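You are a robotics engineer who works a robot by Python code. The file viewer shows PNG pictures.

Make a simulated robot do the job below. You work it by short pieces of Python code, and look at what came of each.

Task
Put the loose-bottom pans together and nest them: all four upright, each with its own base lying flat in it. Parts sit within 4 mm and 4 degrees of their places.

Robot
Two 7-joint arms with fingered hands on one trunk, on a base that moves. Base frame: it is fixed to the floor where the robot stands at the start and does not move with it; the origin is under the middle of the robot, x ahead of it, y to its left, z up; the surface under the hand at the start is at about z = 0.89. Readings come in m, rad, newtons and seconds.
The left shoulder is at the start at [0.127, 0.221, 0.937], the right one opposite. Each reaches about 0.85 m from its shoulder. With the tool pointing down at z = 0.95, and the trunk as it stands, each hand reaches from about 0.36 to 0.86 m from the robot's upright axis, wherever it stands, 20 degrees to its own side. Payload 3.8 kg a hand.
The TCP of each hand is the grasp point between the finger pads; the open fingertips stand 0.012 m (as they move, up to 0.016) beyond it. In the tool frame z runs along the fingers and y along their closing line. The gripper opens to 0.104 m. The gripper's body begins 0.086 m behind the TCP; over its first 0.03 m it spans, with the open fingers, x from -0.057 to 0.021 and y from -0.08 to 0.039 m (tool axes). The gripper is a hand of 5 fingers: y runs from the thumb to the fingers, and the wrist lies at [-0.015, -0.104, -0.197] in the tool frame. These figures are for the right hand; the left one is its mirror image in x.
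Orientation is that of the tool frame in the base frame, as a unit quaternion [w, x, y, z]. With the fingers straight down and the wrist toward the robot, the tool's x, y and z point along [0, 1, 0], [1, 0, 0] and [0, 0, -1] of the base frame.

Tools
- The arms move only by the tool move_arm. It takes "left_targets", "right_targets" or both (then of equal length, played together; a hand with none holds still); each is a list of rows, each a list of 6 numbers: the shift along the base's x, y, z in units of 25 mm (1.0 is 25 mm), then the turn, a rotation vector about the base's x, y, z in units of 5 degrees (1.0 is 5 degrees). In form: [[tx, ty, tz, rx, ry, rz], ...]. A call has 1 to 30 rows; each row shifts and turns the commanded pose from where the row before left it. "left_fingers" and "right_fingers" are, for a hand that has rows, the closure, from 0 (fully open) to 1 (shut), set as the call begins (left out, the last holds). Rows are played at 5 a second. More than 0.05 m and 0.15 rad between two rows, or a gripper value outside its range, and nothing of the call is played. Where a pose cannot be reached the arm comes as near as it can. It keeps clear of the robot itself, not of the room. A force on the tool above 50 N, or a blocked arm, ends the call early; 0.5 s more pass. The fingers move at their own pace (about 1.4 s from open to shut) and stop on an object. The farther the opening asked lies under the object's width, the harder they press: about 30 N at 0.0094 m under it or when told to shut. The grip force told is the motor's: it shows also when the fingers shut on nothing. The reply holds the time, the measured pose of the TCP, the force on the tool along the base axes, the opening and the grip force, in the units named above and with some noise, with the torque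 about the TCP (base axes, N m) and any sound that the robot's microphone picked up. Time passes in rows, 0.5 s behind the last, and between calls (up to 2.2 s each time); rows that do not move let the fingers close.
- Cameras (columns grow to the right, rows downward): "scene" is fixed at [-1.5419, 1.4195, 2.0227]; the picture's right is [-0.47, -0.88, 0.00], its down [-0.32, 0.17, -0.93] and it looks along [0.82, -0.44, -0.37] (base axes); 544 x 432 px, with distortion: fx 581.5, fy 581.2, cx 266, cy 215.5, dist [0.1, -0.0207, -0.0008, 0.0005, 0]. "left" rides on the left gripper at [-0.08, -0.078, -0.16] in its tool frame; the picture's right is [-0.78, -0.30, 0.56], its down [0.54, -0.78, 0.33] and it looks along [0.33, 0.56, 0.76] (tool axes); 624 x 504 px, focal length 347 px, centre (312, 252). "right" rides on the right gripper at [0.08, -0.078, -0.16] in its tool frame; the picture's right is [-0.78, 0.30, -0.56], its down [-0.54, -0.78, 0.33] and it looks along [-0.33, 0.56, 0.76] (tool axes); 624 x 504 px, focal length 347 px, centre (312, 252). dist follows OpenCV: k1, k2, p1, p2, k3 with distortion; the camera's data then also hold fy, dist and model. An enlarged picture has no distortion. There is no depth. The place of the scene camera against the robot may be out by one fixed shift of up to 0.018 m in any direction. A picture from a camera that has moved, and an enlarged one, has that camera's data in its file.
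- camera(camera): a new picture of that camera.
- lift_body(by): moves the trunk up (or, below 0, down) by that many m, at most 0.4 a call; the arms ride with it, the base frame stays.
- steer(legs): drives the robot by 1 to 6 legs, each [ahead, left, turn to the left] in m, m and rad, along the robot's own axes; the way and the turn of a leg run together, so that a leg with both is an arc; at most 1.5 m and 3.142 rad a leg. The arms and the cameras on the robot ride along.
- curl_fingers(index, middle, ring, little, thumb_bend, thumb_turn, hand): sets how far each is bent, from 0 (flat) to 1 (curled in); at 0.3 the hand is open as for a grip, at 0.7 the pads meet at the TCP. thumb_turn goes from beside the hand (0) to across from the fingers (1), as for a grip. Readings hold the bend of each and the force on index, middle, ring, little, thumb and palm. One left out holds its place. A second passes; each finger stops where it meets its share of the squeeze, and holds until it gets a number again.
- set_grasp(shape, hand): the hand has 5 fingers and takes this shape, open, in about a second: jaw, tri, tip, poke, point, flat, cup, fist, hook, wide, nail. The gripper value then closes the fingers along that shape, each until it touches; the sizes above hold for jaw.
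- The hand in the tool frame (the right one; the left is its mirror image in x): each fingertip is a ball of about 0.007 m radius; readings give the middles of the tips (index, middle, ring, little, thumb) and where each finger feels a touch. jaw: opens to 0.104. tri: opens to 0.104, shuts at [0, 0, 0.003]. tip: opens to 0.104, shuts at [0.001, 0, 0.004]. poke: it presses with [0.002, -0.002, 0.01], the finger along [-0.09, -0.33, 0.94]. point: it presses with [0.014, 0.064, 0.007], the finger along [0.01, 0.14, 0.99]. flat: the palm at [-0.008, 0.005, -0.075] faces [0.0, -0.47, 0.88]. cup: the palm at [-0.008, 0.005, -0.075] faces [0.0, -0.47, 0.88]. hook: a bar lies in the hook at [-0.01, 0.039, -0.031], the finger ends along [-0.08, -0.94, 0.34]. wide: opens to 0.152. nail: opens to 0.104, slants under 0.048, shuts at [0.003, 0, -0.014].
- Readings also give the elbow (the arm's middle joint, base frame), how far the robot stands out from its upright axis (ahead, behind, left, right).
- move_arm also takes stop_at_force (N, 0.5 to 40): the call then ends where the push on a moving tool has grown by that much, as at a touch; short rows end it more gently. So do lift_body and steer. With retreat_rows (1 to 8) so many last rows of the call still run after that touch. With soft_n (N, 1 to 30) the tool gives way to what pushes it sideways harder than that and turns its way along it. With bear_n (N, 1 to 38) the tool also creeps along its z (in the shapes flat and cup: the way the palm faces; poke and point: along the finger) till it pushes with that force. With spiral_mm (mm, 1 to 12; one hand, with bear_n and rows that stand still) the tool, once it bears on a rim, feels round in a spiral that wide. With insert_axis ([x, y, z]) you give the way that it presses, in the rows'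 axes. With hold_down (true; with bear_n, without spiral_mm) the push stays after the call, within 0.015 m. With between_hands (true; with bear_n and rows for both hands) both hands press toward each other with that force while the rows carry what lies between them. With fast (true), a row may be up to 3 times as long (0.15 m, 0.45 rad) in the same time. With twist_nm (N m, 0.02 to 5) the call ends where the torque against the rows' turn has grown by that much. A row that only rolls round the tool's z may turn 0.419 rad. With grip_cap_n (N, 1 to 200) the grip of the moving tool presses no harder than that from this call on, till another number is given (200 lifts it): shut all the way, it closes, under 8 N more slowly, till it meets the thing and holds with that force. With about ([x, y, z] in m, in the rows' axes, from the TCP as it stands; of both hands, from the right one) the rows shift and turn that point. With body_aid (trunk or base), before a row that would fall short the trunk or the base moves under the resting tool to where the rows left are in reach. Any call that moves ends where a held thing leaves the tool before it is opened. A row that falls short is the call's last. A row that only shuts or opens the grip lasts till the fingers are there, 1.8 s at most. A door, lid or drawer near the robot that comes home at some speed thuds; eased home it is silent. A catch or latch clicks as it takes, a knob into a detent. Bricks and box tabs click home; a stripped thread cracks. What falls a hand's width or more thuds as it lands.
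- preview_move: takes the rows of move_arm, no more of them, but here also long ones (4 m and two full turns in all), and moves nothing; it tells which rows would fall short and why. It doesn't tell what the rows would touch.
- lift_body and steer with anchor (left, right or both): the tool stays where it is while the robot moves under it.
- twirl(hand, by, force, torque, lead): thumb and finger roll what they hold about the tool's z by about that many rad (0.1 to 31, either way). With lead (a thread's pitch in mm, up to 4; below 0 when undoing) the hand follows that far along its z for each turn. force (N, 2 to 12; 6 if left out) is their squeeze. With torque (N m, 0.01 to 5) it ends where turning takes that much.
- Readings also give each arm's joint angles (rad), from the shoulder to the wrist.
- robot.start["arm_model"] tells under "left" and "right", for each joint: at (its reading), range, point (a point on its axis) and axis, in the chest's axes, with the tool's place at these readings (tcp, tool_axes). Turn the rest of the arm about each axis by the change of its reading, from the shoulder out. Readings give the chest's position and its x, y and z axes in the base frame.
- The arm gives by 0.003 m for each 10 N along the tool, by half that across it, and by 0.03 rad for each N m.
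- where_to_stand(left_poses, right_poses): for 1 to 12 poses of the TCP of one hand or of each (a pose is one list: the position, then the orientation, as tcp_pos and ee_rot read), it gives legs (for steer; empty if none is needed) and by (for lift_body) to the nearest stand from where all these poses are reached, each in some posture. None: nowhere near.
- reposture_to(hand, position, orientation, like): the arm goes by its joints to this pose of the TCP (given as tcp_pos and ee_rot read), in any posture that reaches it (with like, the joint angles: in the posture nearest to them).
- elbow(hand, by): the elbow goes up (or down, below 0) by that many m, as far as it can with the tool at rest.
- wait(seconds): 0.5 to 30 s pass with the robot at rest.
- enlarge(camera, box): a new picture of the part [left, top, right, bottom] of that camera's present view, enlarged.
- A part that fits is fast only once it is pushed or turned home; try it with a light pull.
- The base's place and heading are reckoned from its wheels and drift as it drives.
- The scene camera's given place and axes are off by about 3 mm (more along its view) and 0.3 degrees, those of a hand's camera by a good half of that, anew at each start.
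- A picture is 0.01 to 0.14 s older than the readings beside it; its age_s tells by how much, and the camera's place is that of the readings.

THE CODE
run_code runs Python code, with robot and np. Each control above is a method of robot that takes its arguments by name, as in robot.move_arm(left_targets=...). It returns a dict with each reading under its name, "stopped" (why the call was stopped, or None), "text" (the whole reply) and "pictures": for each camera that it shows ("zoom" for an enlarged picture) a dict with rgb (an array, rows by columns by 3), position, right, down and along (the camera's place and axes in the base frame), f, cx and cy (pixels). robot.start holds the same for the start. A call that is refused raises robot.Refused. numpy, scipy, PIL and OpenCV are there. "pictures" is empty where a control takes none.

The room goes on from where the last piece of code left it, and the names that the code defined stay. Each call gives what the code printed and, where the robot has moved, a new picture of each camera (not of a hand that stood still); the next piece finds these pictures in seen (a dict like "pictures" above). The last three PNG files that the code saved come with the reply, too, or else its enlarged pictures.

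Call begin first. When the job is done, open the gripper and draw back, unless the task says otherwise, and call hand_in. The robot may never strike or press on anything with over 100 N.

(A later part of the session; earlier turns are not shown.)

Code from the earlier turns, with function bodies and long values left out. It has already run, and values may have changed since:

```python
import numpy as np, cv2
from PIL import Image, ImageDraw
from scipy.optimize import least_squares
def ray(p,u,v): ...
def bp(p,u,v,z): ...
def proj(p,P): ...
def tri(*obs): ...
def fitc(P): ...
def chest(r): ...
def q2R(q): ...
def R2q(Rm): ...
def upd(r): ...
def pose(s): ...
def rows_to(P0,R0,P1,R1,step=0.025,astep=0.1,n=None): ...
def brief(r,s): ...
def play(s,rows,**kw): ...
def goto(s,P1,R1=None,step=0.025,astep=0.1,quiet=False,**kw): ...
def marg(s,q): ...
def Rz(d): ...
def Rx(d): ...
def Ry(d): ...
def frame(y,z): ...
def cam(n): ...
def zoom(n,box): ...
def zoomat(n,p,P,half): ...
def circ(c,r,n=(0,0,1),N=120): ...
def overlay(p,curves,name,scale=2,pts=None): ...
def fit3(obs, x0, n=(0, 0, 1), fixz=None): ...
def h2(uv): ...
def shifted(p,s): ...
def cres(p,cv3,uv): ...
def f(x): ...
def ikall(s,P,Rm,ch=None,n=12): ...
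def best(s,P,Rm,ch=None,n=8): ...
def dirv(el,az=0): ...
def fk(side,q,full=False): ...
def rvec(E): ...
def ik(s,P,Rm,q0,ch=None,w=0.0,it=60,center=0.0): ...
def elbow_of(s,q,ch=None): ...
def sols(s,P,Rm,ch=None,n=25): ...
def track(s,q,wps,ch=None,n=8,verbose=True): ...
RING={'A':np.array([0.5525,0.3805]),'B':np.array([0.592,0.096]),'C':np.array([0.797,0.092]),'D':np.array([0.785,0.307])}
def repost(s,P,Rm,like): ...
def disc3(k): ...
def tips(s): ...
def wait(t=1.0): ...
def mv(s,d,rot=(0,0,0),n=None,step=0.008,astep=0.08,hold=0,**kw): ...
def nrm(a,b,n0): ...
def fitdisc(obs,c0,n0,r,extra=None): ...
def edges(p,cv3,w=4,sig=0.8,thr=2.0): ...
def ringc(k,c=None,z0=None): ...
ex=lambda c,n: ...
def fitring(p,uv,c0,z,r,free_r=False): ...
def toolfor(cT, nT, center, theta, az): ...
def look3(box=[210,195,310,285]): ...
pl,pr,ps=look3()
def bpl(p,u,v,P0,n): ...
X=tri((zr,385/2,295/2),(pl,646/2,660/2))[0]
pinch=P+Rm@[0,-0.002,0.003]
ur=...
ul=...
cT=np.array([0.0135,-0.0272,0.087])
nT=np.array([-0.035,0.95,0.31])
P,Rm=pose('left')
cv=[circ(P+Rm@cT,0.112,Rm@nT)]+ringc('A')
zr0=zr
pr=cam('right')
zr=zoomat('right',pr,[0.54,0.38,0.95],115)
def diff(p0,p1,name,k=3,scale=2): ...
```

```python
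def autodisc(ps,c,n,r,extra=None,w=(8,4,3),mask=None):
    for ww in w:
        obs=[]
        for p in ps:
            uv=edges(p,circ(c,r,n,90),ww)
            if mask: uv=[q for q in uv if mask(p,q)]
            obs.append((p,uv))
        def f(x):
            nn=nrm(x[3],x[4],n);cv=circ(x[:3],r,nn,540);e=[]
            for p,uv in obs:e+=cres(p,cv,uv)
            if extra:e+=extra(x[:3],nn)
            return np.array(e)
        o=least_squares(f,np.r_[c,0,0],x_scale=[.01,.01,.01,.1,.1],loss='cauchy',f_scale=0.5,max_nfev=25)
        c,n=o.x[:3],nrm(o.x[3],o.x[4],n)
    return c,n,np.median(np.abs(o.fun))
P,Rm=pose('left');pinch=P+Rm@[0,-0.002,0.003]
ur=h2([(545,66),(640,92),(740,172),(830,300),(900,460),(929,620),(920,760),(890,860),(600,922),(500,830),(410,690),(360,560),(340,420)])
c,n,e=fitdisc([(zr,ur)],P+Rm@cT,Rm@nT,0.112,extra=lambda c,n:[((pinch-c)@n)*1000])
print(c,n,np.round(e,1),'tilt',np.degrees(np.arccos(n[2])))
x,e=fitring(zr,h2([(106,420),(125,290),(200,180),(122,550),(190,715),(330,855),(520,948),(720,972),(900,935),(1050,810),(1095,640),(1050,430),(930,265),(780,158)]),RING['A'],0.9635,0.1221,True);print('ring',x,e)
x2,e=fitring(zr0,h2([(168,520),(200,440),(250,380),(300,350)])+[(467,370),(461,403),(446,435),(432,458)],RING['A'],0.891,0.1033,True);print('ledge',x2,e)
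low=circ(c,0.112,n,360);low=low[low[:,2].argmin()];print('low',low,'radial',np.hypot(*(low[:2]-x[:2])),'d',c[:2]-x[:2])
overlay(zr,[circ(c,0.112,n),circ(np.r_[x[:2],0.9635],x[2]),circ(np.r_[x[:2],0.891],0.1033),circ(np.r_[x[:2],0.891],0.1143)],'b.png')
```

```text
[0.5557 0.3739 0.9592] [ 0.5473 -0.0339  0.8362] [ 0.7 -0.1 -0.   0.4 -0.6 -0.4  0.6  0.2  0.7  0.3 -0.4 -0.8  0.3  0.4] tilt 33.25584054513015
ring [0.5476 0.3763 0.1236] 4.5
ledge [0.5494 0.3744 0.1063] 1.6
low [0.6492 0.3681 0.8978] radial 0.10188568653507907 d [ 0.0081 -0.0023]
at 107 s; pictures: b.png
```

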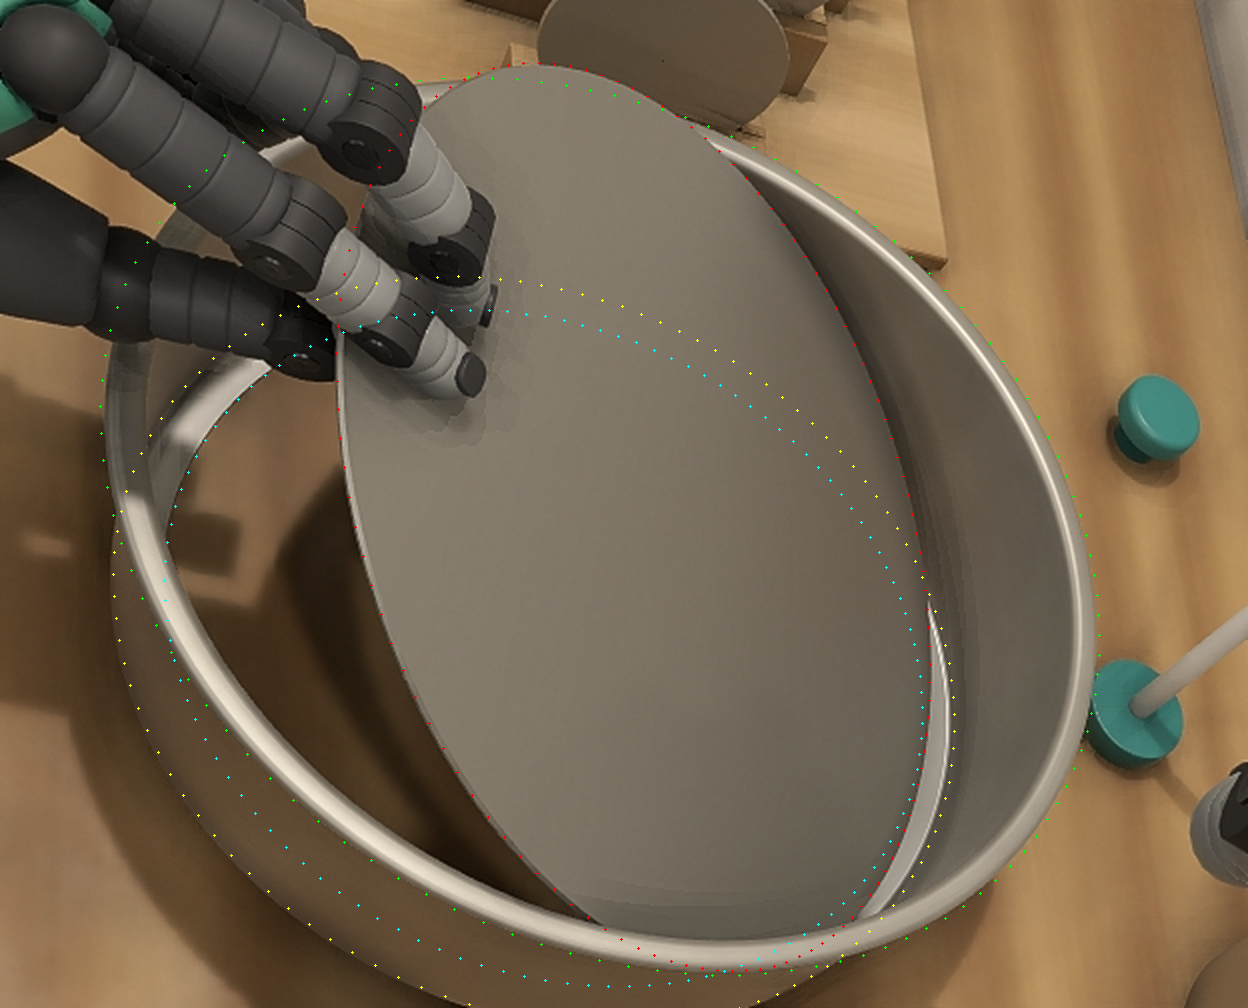

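```python
zr0=zr
r=mv('left',[0.003,0,0],rot=(0,-2,0),n=4,hold=4)
pr=cam('right');zr=zoom('right',[84,85,314,271]) if False else zoomat('right',pr,[0.54,0.38,0.95],115)
overlay(zr,[],'b.png');diff(zr0,zr,'c.png',scale=1)
```

```text
left t 110.5 pos [0.4855, 0.3678, 1.01] q [0.457, 0.535, 0.558, 0.44] F [-1.7, 0.0, -2.1] T [0.04, 0.19, 0.0] w 0.0 gf 30.0 ff [16.8, 11.9, 0.0, 0.1, 30.9, 0.0] J [1.241, 1.419, -2.073, 1.929, -1.375, -1.415, 2.672] stopped None
   >> ["left joints allow a turn about the tool's z of: [1.745, -0.698]"]
at 112 s; pictures: scene, b.png, c.png
```

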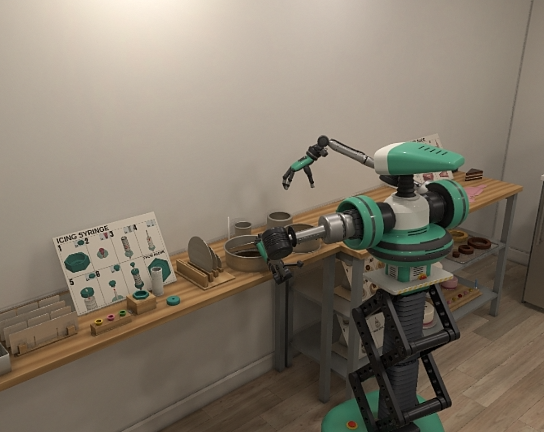

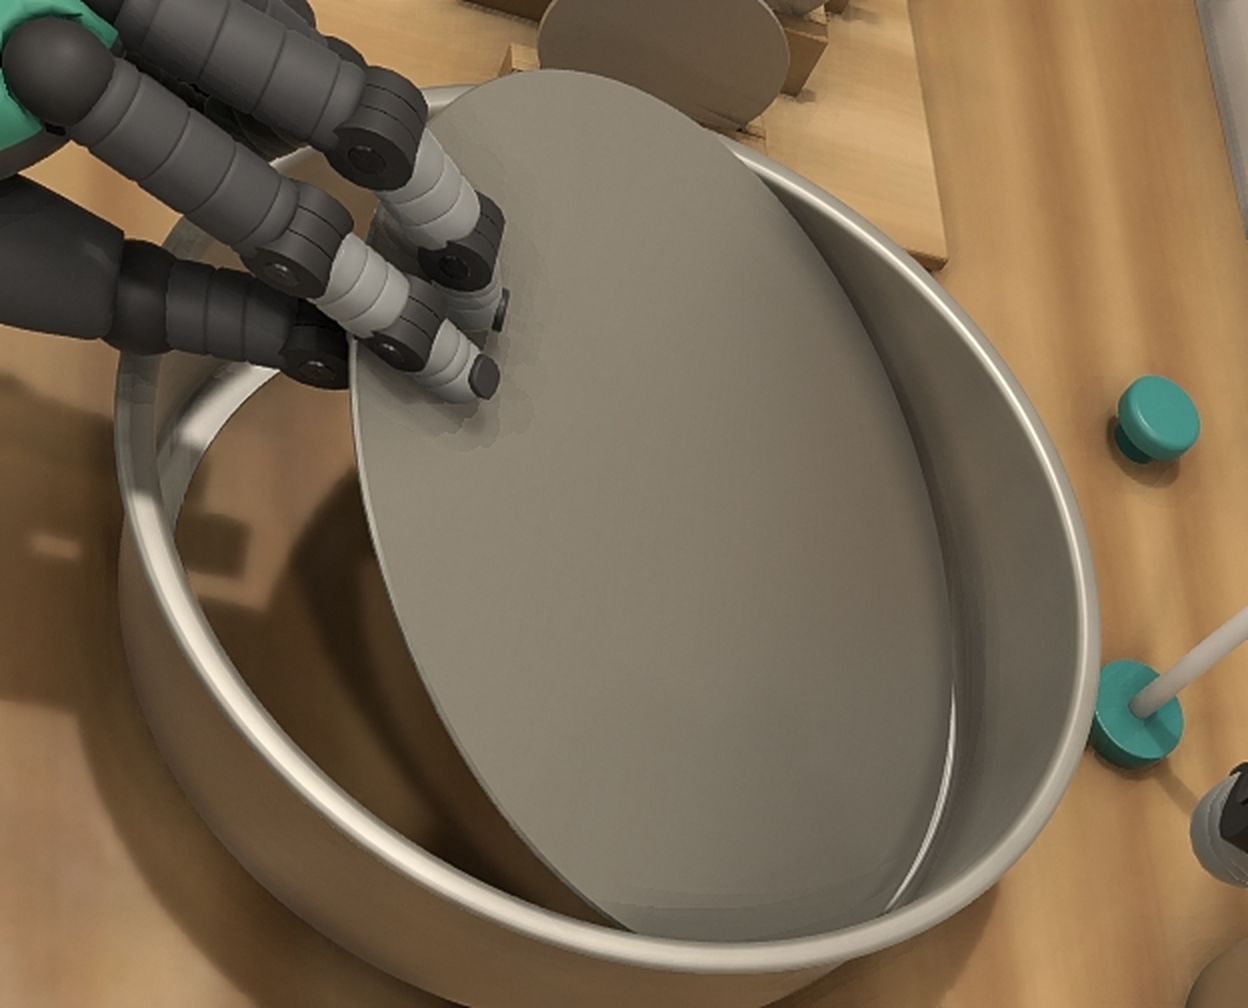

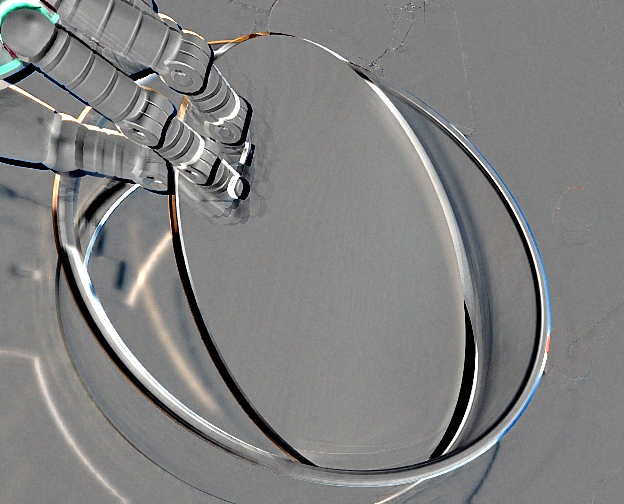

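```python
zr0=zr
r=mv('left',[0,0,-0.016],step=0.0015,stop_at_force=2.5,hold=0)
r=wait(1);brief(r,'left')
pr=cam('right');zr=zoomat('right',pr,[0.54,0.38,0.95],115)
overlay(zr,[],'b.png');diff(zr0,zr,'c.png',scale=1)
```

```text
left t 116.7 pos [0.4848, 0.3686, 0.9969] q [0.457, 0.535, 0.558, 0.44] F [0.1, 0.2, -1.0] T [0.03, 0.15, -0.02] w 0.0 gf 29.7 ff [16.8, 11.8, 0.1, 0.0, 31.0, 0.0] J [1.321, 1.381, -2.189, 1.899, -1.36, -1.461, 2.684] stopped stopped in row 10 (left hand): the force on the tool changed by as much as was asked; the commanded pose now lies on the row's line, as far along as the tool got
   >> ["left joints allow a turn about the tool's z of: [1.745, -0.698]", "stopped in row 10 (left hand): the force on the tool changed by as much as was asked; the commanded pose now lies on the row's line, as far along as the tool got"]
left t 118.2 pos [0.4848, 0.3686, 0.997] q [0.458, 0.536, 0.557, 0.439] F [0.4, 0.6, -1.2] T [-0.02, 0.14, 0.01] w 0.0 gf 29.8 ff [16.8, 11.8, 0.1, 0.0, 31.0, 0.1] J [1.319, 1.379, -2.189, 1.897, -1.36, -1.463, 2.686] stopped None
at 120 s; pictures: scene, left, b.png, c.png
```

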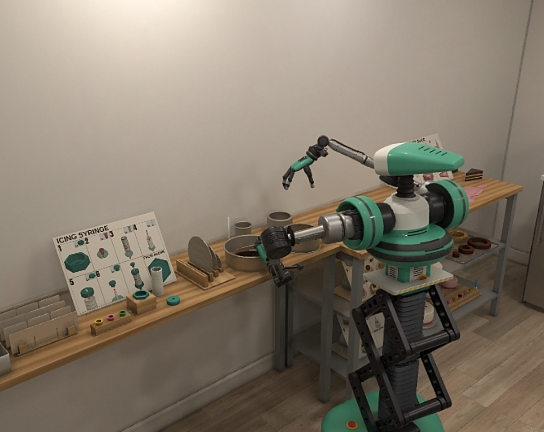

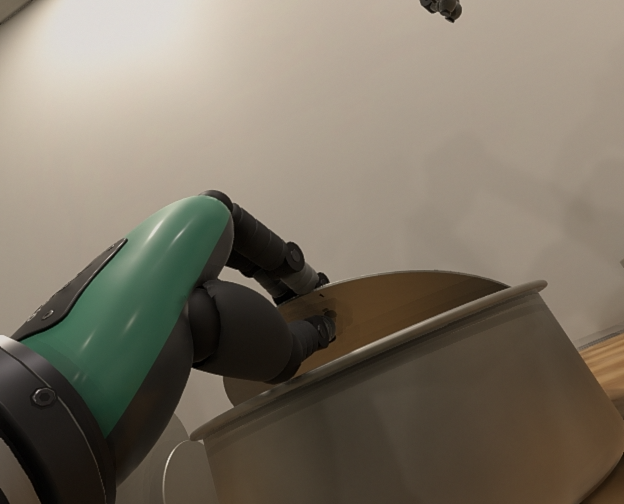

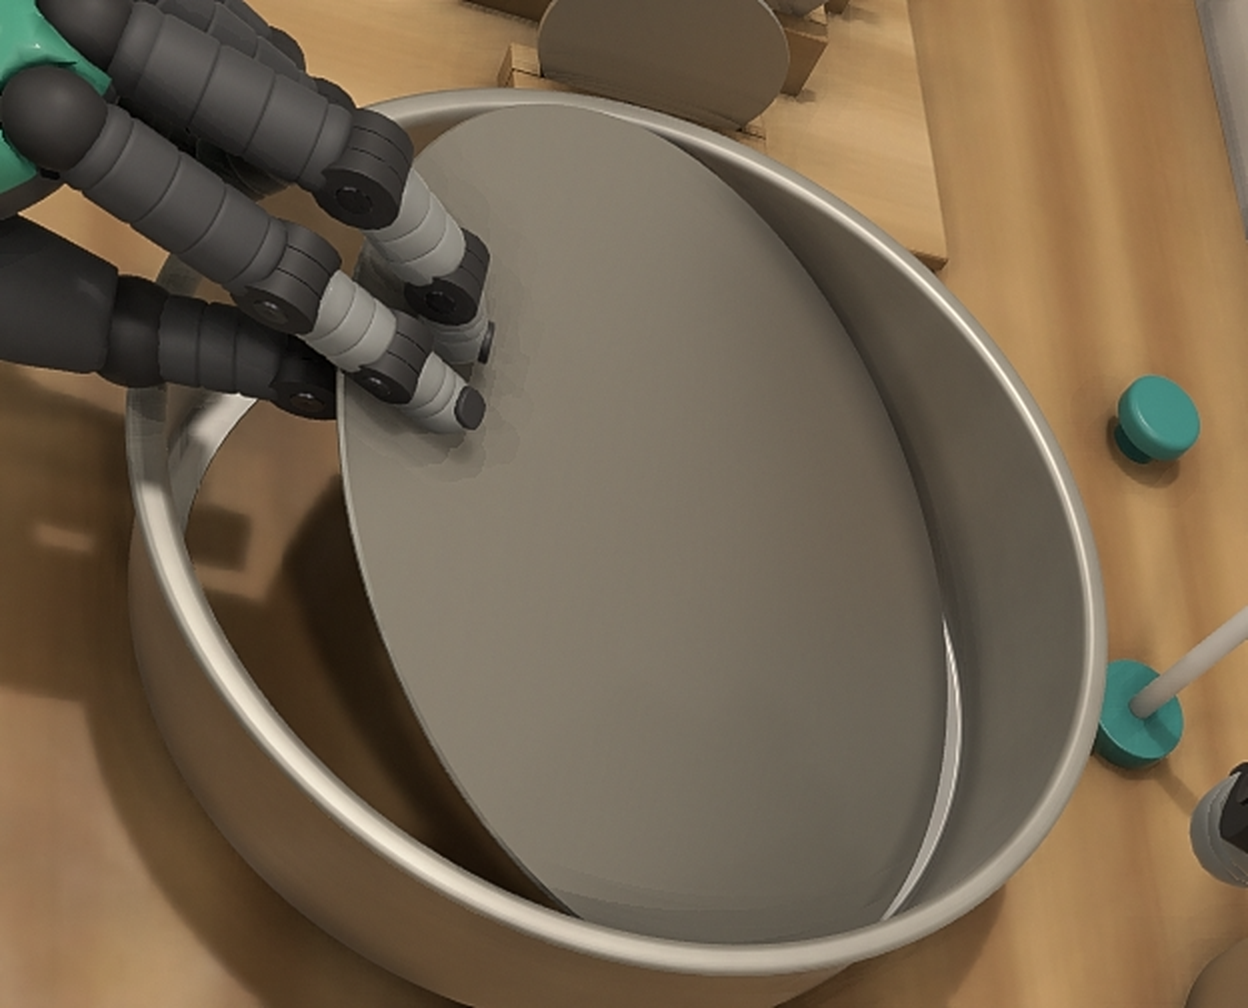

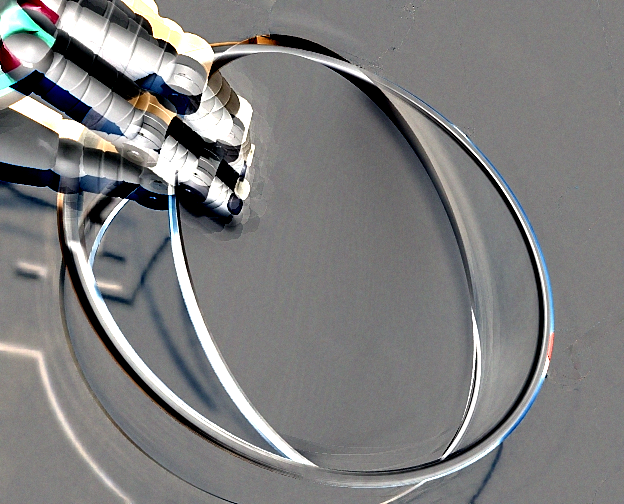

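```python
def autoring(p,c,r,z,w=(6,3,2),sel=None,free_r=False):
    c=np.array(c[:2],float)
    for ww in w:
        cv=circ(np.r_[c,z],r,N=120)
        uv=edges(p,cv,ww)
        if sel: uv=[q for q in uv if sel(q)]
        def f(x): return np.array(cres(p,circ([x[0],x[1],z],x[2] if free_r else r,N=540),uv))
        o=least_squares(f,np.r_[c,r],x_scale=.01,loss='cauchy',f_scale=0.4,max_nfev=25);c=o.x[:2]
        if free_r:r=o.x[2]
    return c,r,np.median(np.abs(o.fun)),len(uv)
P,Rm=pose('left');pinch=P+Rm@[0,-0.002,0.003]
ur=h2([(555,104),(660,132),(750,205),(840,320),(910,470),(944,620),(945,720),(925,830),(884,918),(580,915),(490,825),(410,700),(360,570),(340,450)])
c,n,e=fitdisc([(zr,ur)],P+Rm@cT,Rm@nT,0.112,extra=lambda c,n:[((pinch-c)@n)*1000])
print(c,n,np.round(e,1),'tilt',np.degrees(np.arccos(n[2])))
x=autoring(zr,[0.552,0.3765],0.1225,0.9635,free_r=True);print(x)
low=circ(c,0.112,n,360);low=low[low[:,2].argmin()];print('low',low,'radial',np.hypot(*(low[:2]-x[0])),'d',c[:2]-x[0])
z2=zoomat('right',pr,low,30)
cv=[circ(c,0.112,n,720),circ(np.r_[x[0],0.9635],x[1],N=720),circ(np.r_[x[0],0.891],0.1033,N=720),circ(np.r_[x[0],0.891],0.1143,N=720),low[None]]
overlay(z2,cv,'a.png');overlay(zr,cv,'b.png')
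```

```text
[0.5608 0.3741 0.9514] [ 0.5059 -0.0273  0.8622] [ 0.9 -0.7  0.1 -0.1 -0.1 -0.1  0.6  0.6 -0.9  0.6  0.3 -0.2 -0.5 -0.   0.1] tilt 30.440085068411456
(array([0.5513, 0.3768]), np.float64(0.12238281048959802), np.float64(0.16828840724197972), 99)
low [0.6572 0.3683 0.8947] radial 0.10618819671748429 d [ 0.0095 -0.0027]
at 122 s; pictures: a.png, b.png
```

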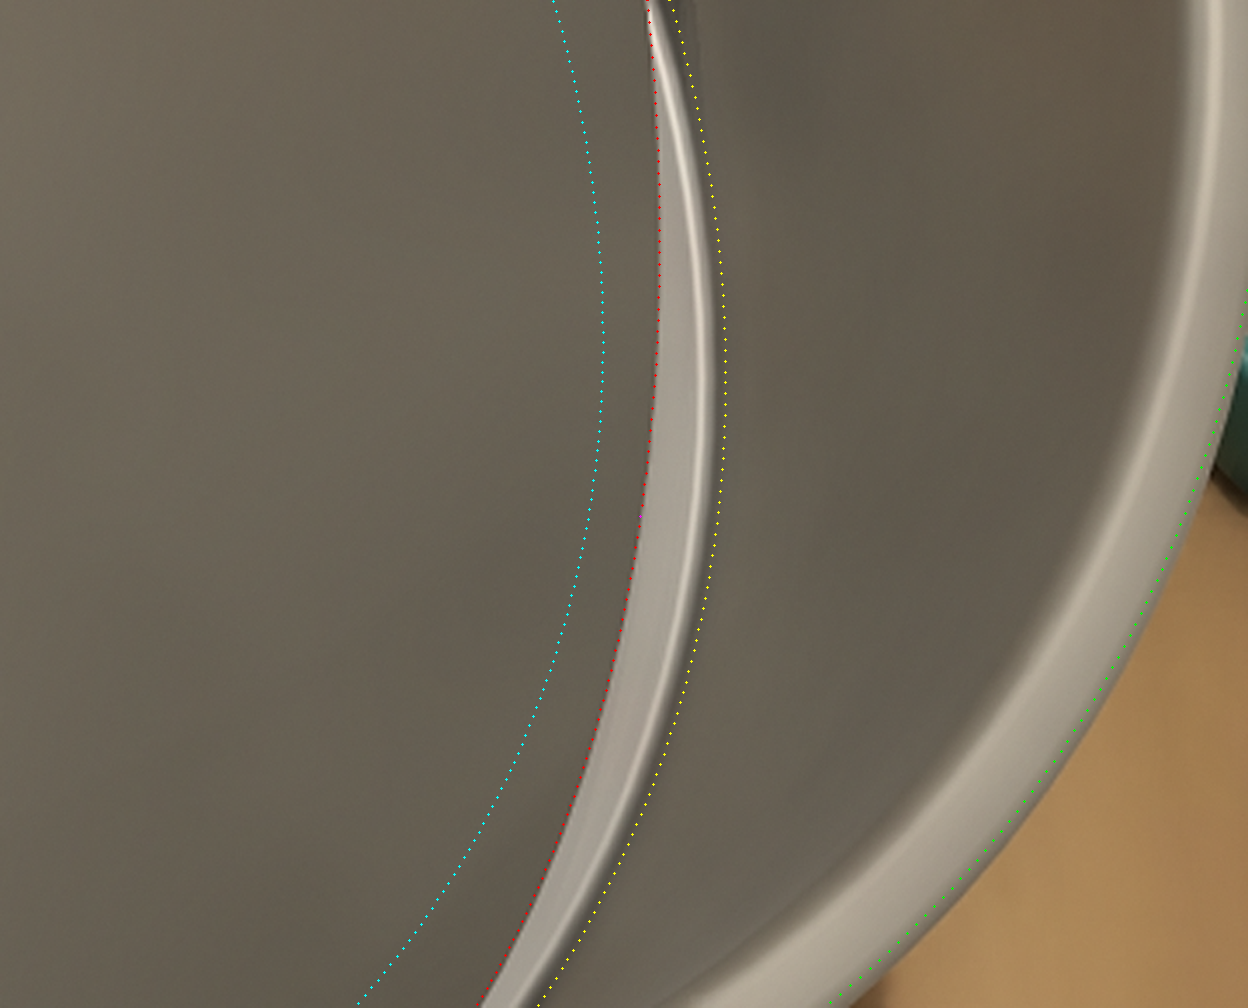

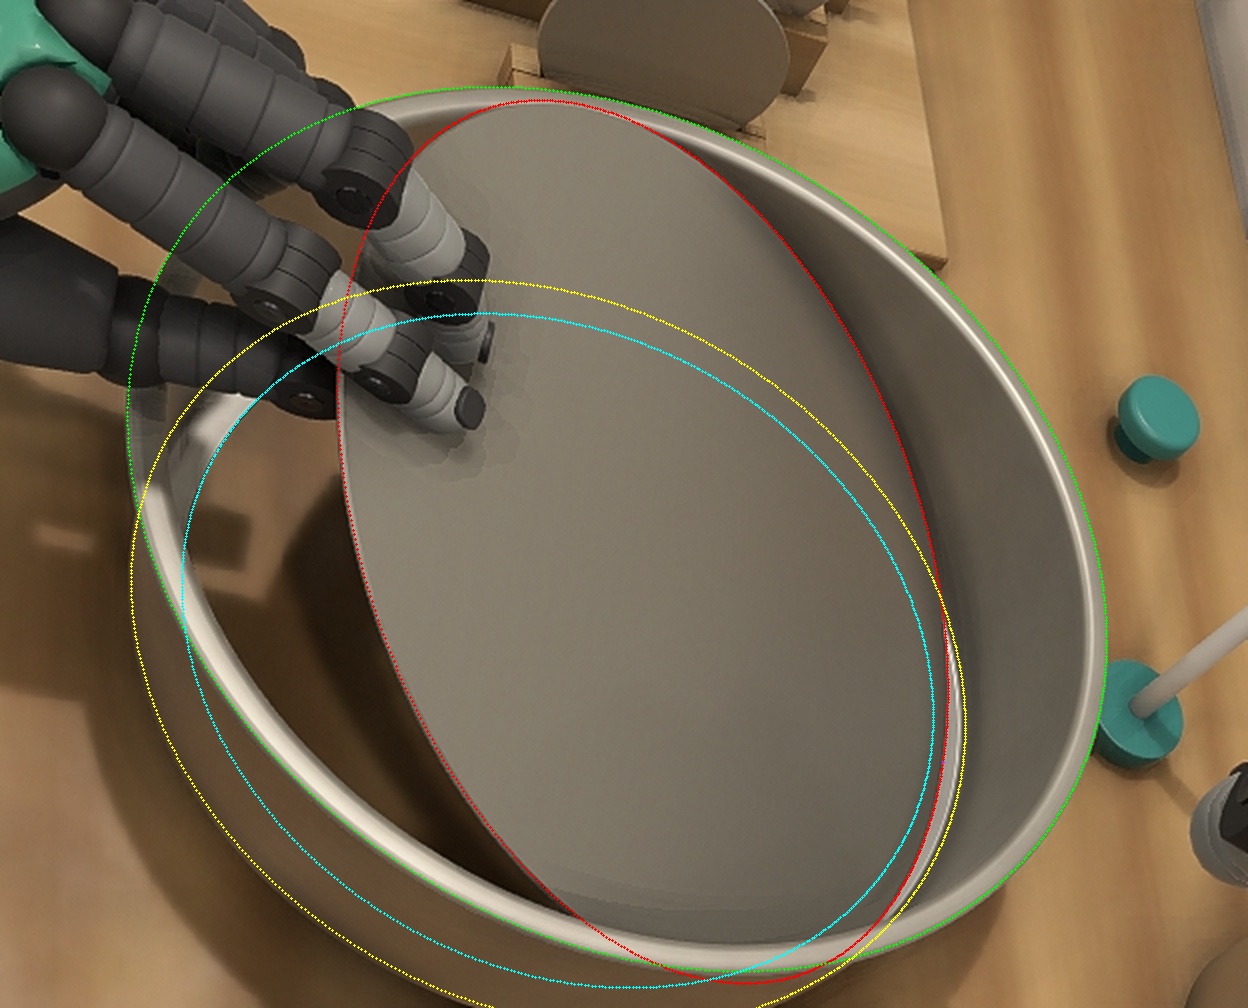

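```python
zr0=zr;z20=z2
r=mv('left',[0.002,0,0],rot=(0,3,0),n=3,hold=3)
r=mv('left',[0.001,0,0],rot=(0,12,0),n=10,hold=4)
print(r['left_fingertips'])
pr=cam('right');zr=zoomat('right',pr,[0.54,0.38,0.95],115);z2=zoomat('right',pr,low,30)
overlay(zr,[],'b.png');overlay(z2,[],'a.png',scale=1);diff(zr0,zr,'c.png',scale=1)
```

```text
left t 125.1 pos [0.4872, 0.3673, 0.9966] q [0.445, 0.545, 0.569, 0.426] F [-0.4, -0.8, -2.5] T [0.03, 0.06, -0.02] w 0.0 gf 29.7 ff [16.4, 11.5, 0.1, 0.0, 29.0, 0.0] J [1.339, 1.412, -2.178, 1.934, -1.339, -1.391, 2.669] stopped None
   >> ["left joints allow a turn about the tool's z of: [1.745, -0.698]"]
left t 128.5 pos [0.4876, 0.3672, 0.9963] q [0.38, 0.588, 0.612, 0.367] F [0.0, 0.7, -1.3] T [-0.02, -0.03, 0.0] w 0.0 gf 29.8 ff [16.0, 10.8, 0.0, 0.0, 27.9, 0.1] J [1.401, 1.56, -2.121, 2.077, -1.22, -1.08, 2.56] stopped None
   >> ["left joints allow a turn about the tool's z of: [1.396, -1.222]"]
[[-0.0092, 0.0019, 0.0031], [0.009, 0.0027, 0.0024], [0.0254, -0.0042, -0.0656], [0.0377, -0.005, -0.0706], [-0.0005, -0.0086, 0.0034]]
at 131 s; pictures: scene, left, b.png, a.png, c.png
```

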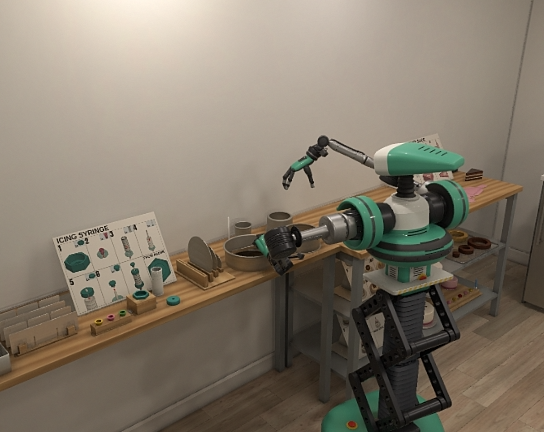

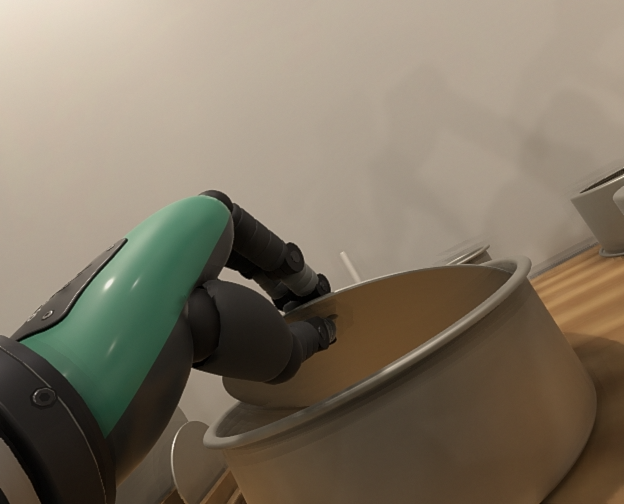

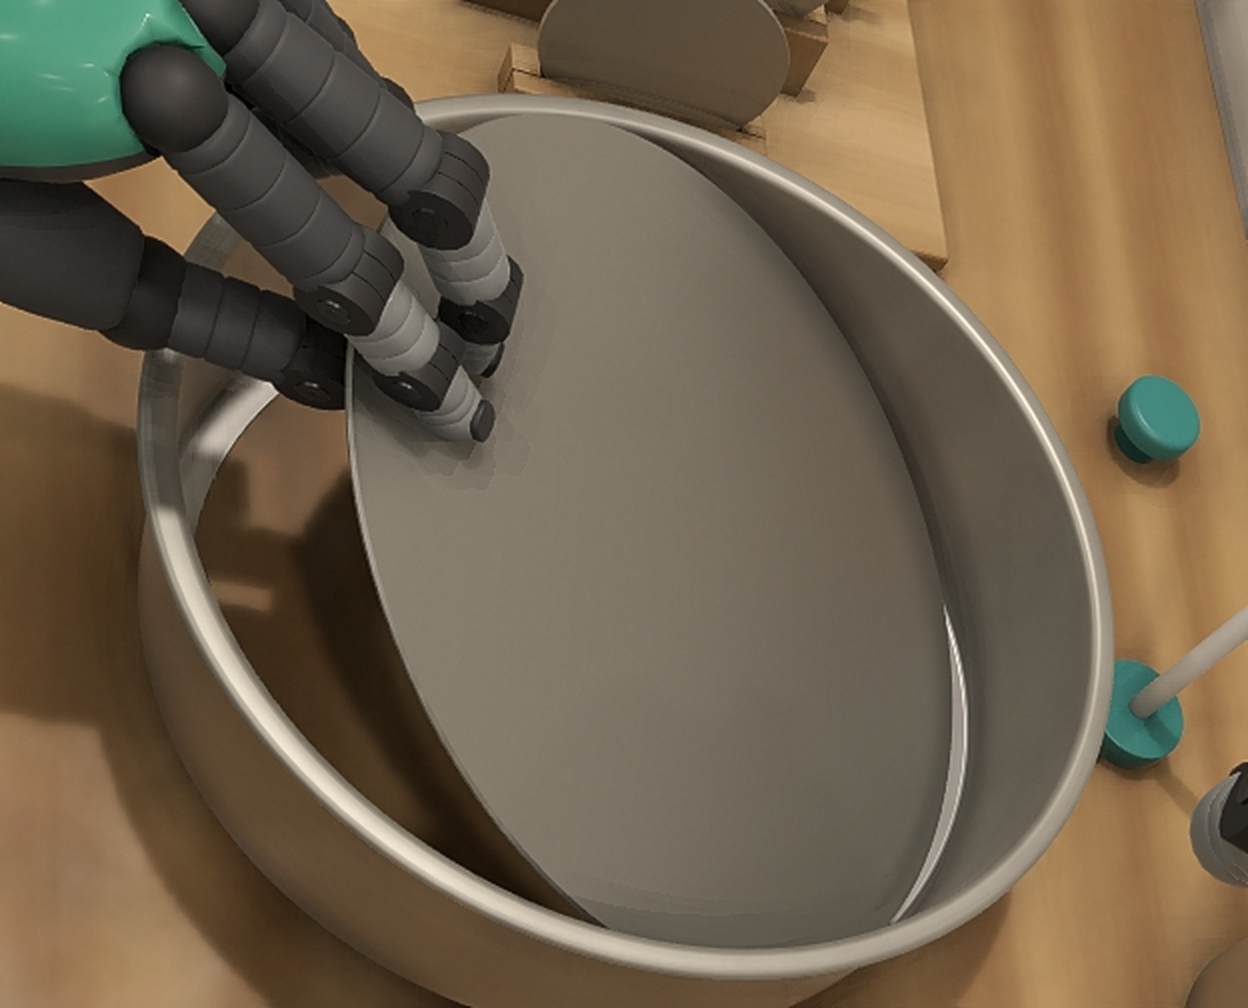

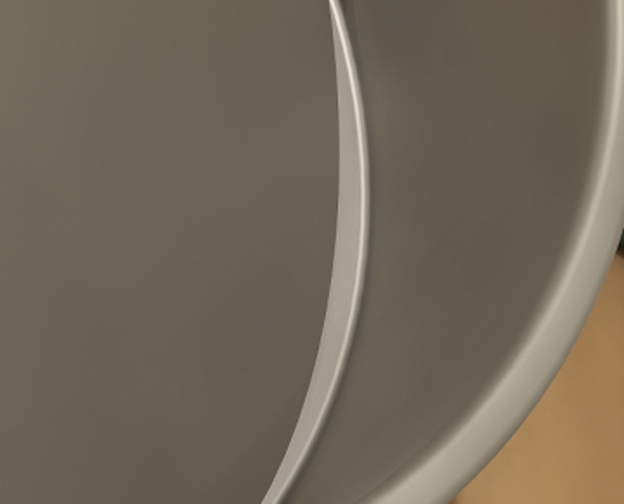

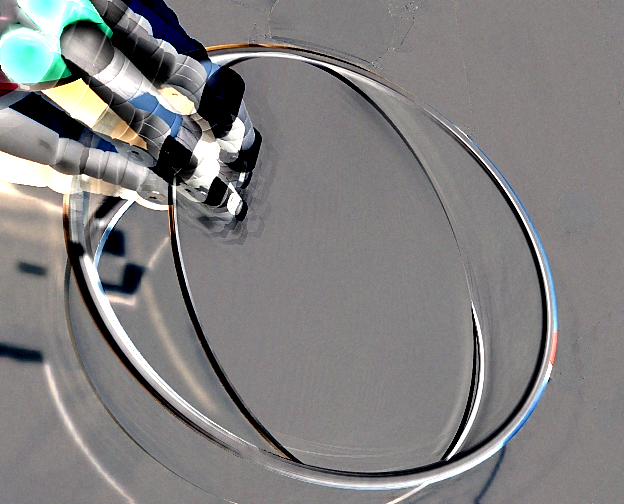

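```python
zr0=zr
r=mv('left',[-0.005,0,-0.015],rot=(0,12,0),n=12,hold=4,stop_at_force=5)
print(r['left_fingertips'])
pr=cam('right');zr=zoomat('right',pr,[0.54,0.38,0.95],115);z2=zoomat('right',pr,low,30)
overlay(zr,[],'b.png');overlay(z2,[],'a.png',scale=1)
```

```text
left t 136.2 pos [0.4827, 0.3667, 0.9829] q [0.318, 0.621, 0.647, 0.306] F [0.0, 0.6, -1.1] T [-0.07, -0.17, -0.03] w 0.0 gf 30.4 ff [17.3, 11.7, 0.0, 0.0, 29.1, 0.0] J [1.424, 1.644, -2.061, 2.152, -1.03, -0.84, 2.417] stopped None
   >> ["left joints allow a turn about the tool's z of: [0.873, -1.571]"]
[[-0.0098, 0.0011, 0.0031], [0.0088, 0.0025, 0.0018], [0.0254, -0.0042, -0.0656], [0.0377, -0.005, -0.0706], [0.0003, -0.0091, 0.0031]]
at 139 s; pictures: scene, left, b.png, a.png
```

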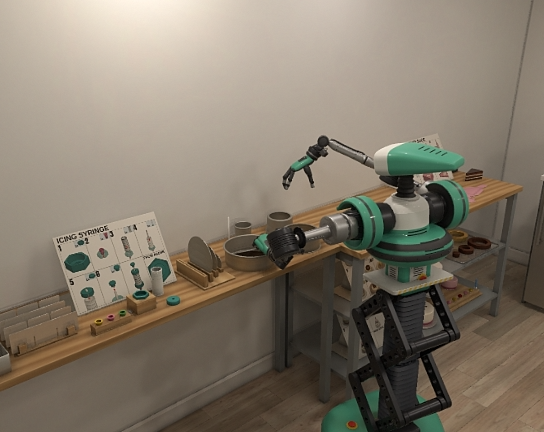

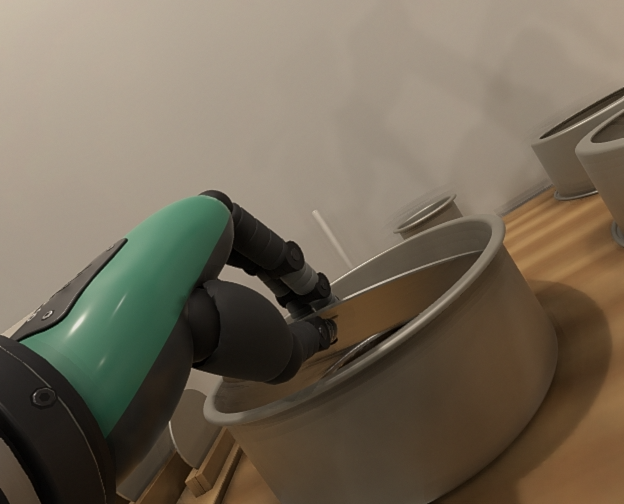

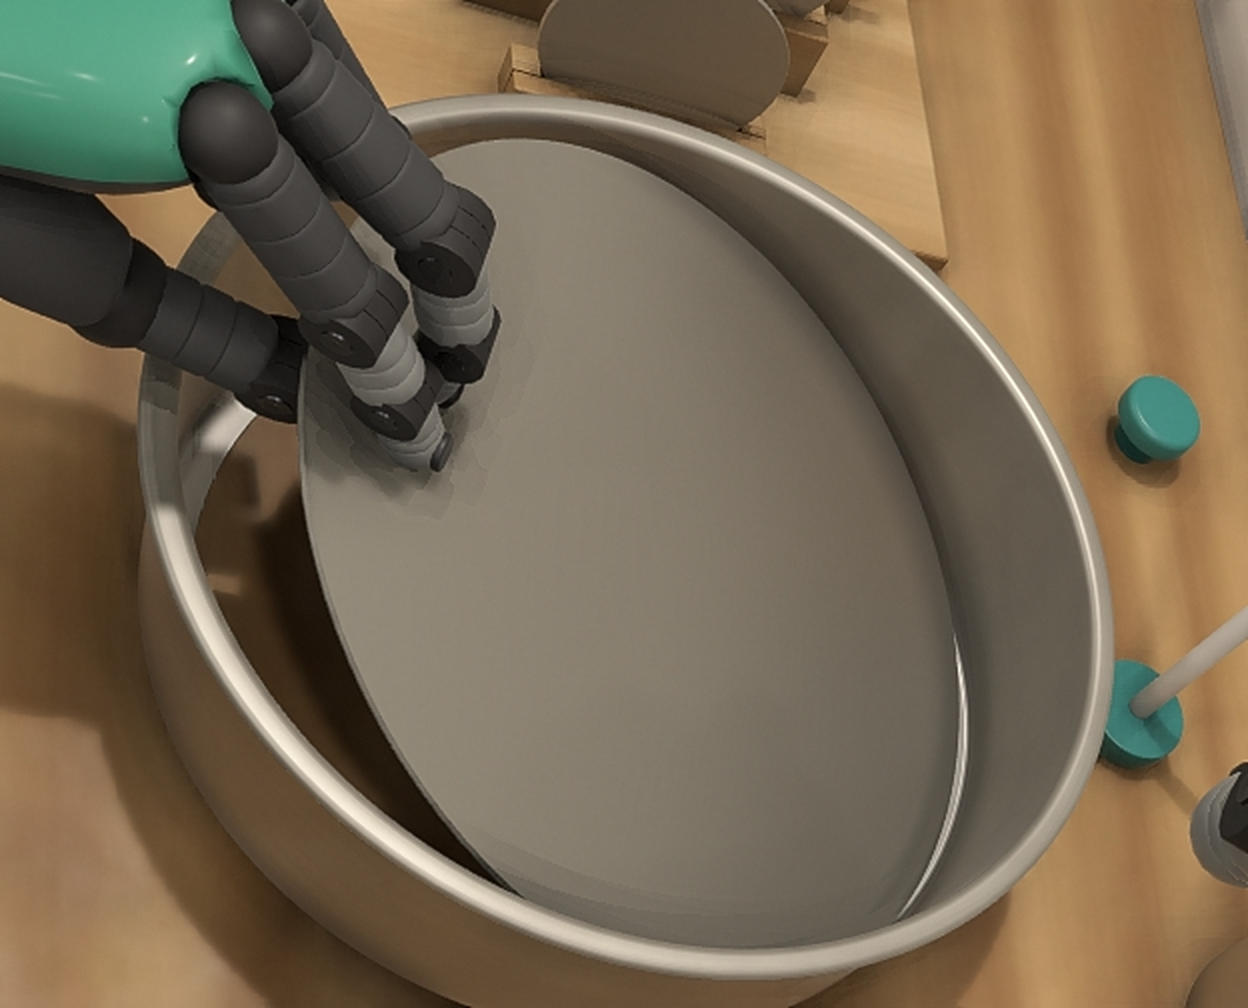

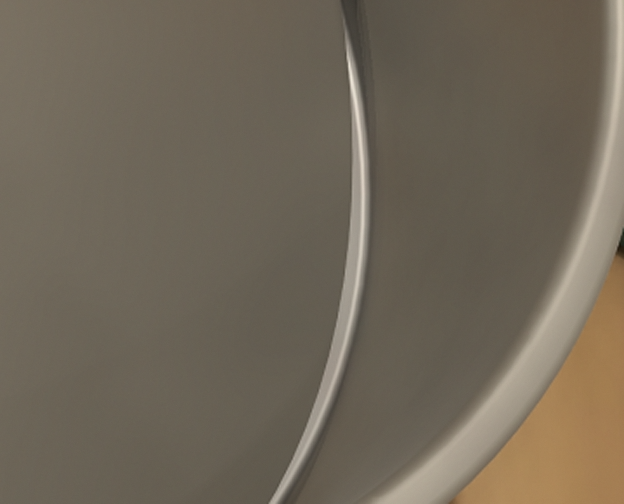

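```python
zr0=zr;z20=z2
r=upd(robot.curl_fingers(index=0.5,middle=0.5,hand='left'));brief(r,'left');print(r['left_fingertips'],r['left_bend'])
z2a=zoomat('right',pr,low,30)
r=mv('left',[-0.004,0,0.001],n=3,hold=2)
print(r['left_fingertips'])
pr=cam('right');zr=zoomat('right',pr,[0.54,0.38,0.95],115);z2=zoomat('right',pr,low,30)
overlay(zr,[],'b.png')
Image.fromarray(np.hstack([z20['rgb'][:,250:450],z2a['rgb'][:,250:450],z2['rgb'][:,250:450]]).astype(np.uint8)).save('a.png')
```

```text
left t 141.8 pos [0.4828, 0.3667, 0.9824] q [0.316, 0.622, 0.648, 0.305] F [-0.8, -0.5, -1.2] T [-0.01, 0.02, 0.02] w 0.0279 gf 0.5 ff [0.1, 0.0, 0.0, 0.0, 0.9, 0.0] J [1.426, 1.646, -2.059, 2.154, -1.023, -0.833, 2.41] stopped None
[[-0.0138, 0.0292, 0.0063], [0.0018, 0.0301, 0.0056], [0.0254, -0.0042, -0.0656], [0.0355, -0.0052, -0.0698], [-0.0001, -0.0113, 0.0033]] [0.5, 0.51, 1.0, 1.0, 0.68, 1.0]
left t 143.9 pos [0.4806, 0.3675, 0.9827] q [0.316, 0.622, 0.648, 0.305] F [-0.2, -0.6, -0.9] T [0.0, 0.0, 0.0] w 0.0279 gf 0.6 ff [0.0, 0.0, 0.1, 0.0, 1.0, 0.0] J [1.422, 1.658, -2.059, 2.164, -1.03, -0.831, 2.41] stopped None
   >> ["left joints allow a turn about the tool's z of: [0.873, -1.571]"]
[[-0.0138, 0.0292, 0.0063], [0.0018, 0.0301, 0.0056], [0.0254, -0.0042, -0.0656], [0.0355, -0.0052, -0.0698], [-0.0001, -0.0113, 0.0033]]
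at 146 s; pictures: scene, left, b.png, a.png
```

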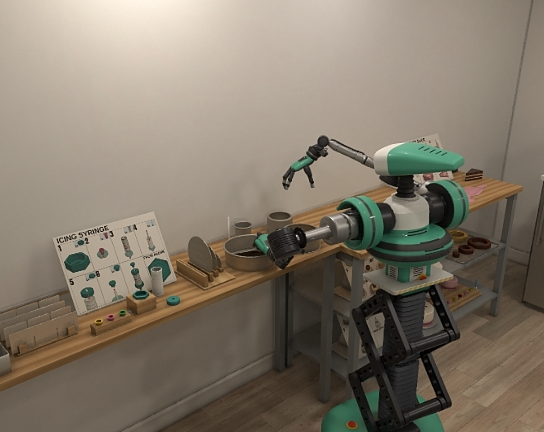

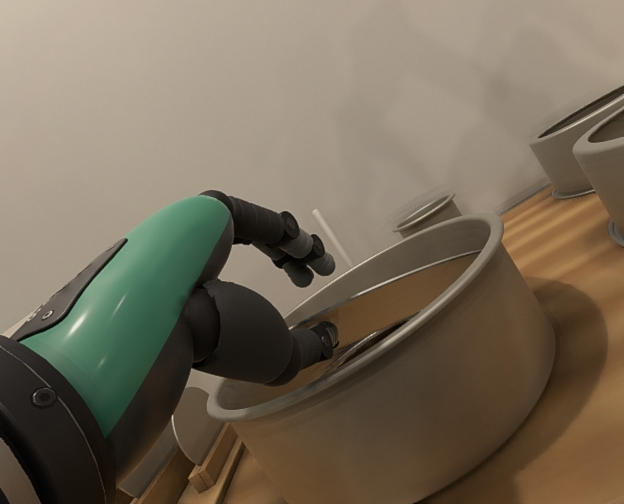

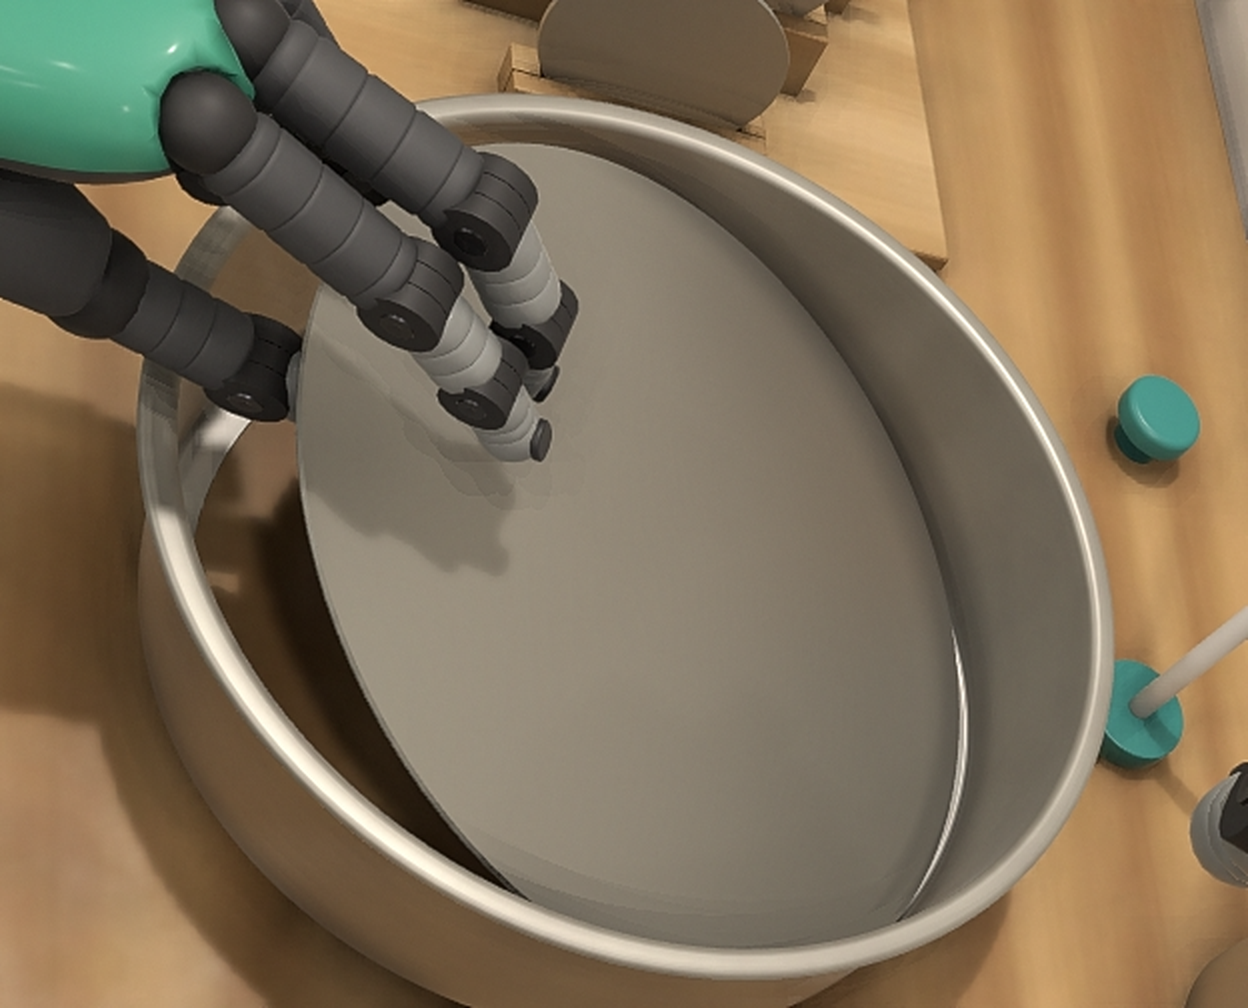

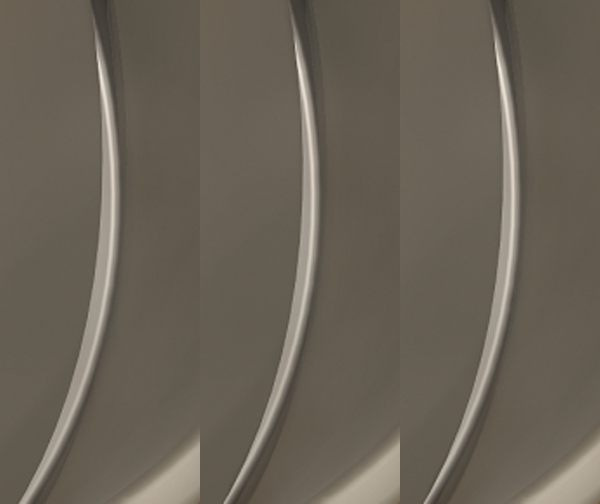

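```python
z20=z2
r=mv('left',[-0.008,0,0.003],n=6,hold=1)
z2=zoomat('right',pr,low,30);zr=zoomat('right',pr,[0.54,0.38,0.95],115)
overlay(zr,[],'b.png',scale=1)
Image.fromarray(np.hstack([z20['rgb'][:,250:450],z2['rgb'][:,250:450]]).astype(np.uint8)).save('a.png')
```

```text
left t 149.8 pos [0.4718, 0.3662, 0.9851] q [0.316, 0.622, 0.648, 0.305] F [-0.3, 0.1, -0.4] T [0.0, 0.0, 0.0] w 0.0279 gf 0.5 ff [0.1, 0.0, 0.0, 0.0, 1.0, 0.0] J [1.415, 1.688, -2.056, 2.194, -1.038, -0.829, 2.405] stopped None
   >> ["left joints allow a turn about the tool's z of: [0.873, -1.396]"]
at 151 s; pictures: scene, left, b.png, a.png
```

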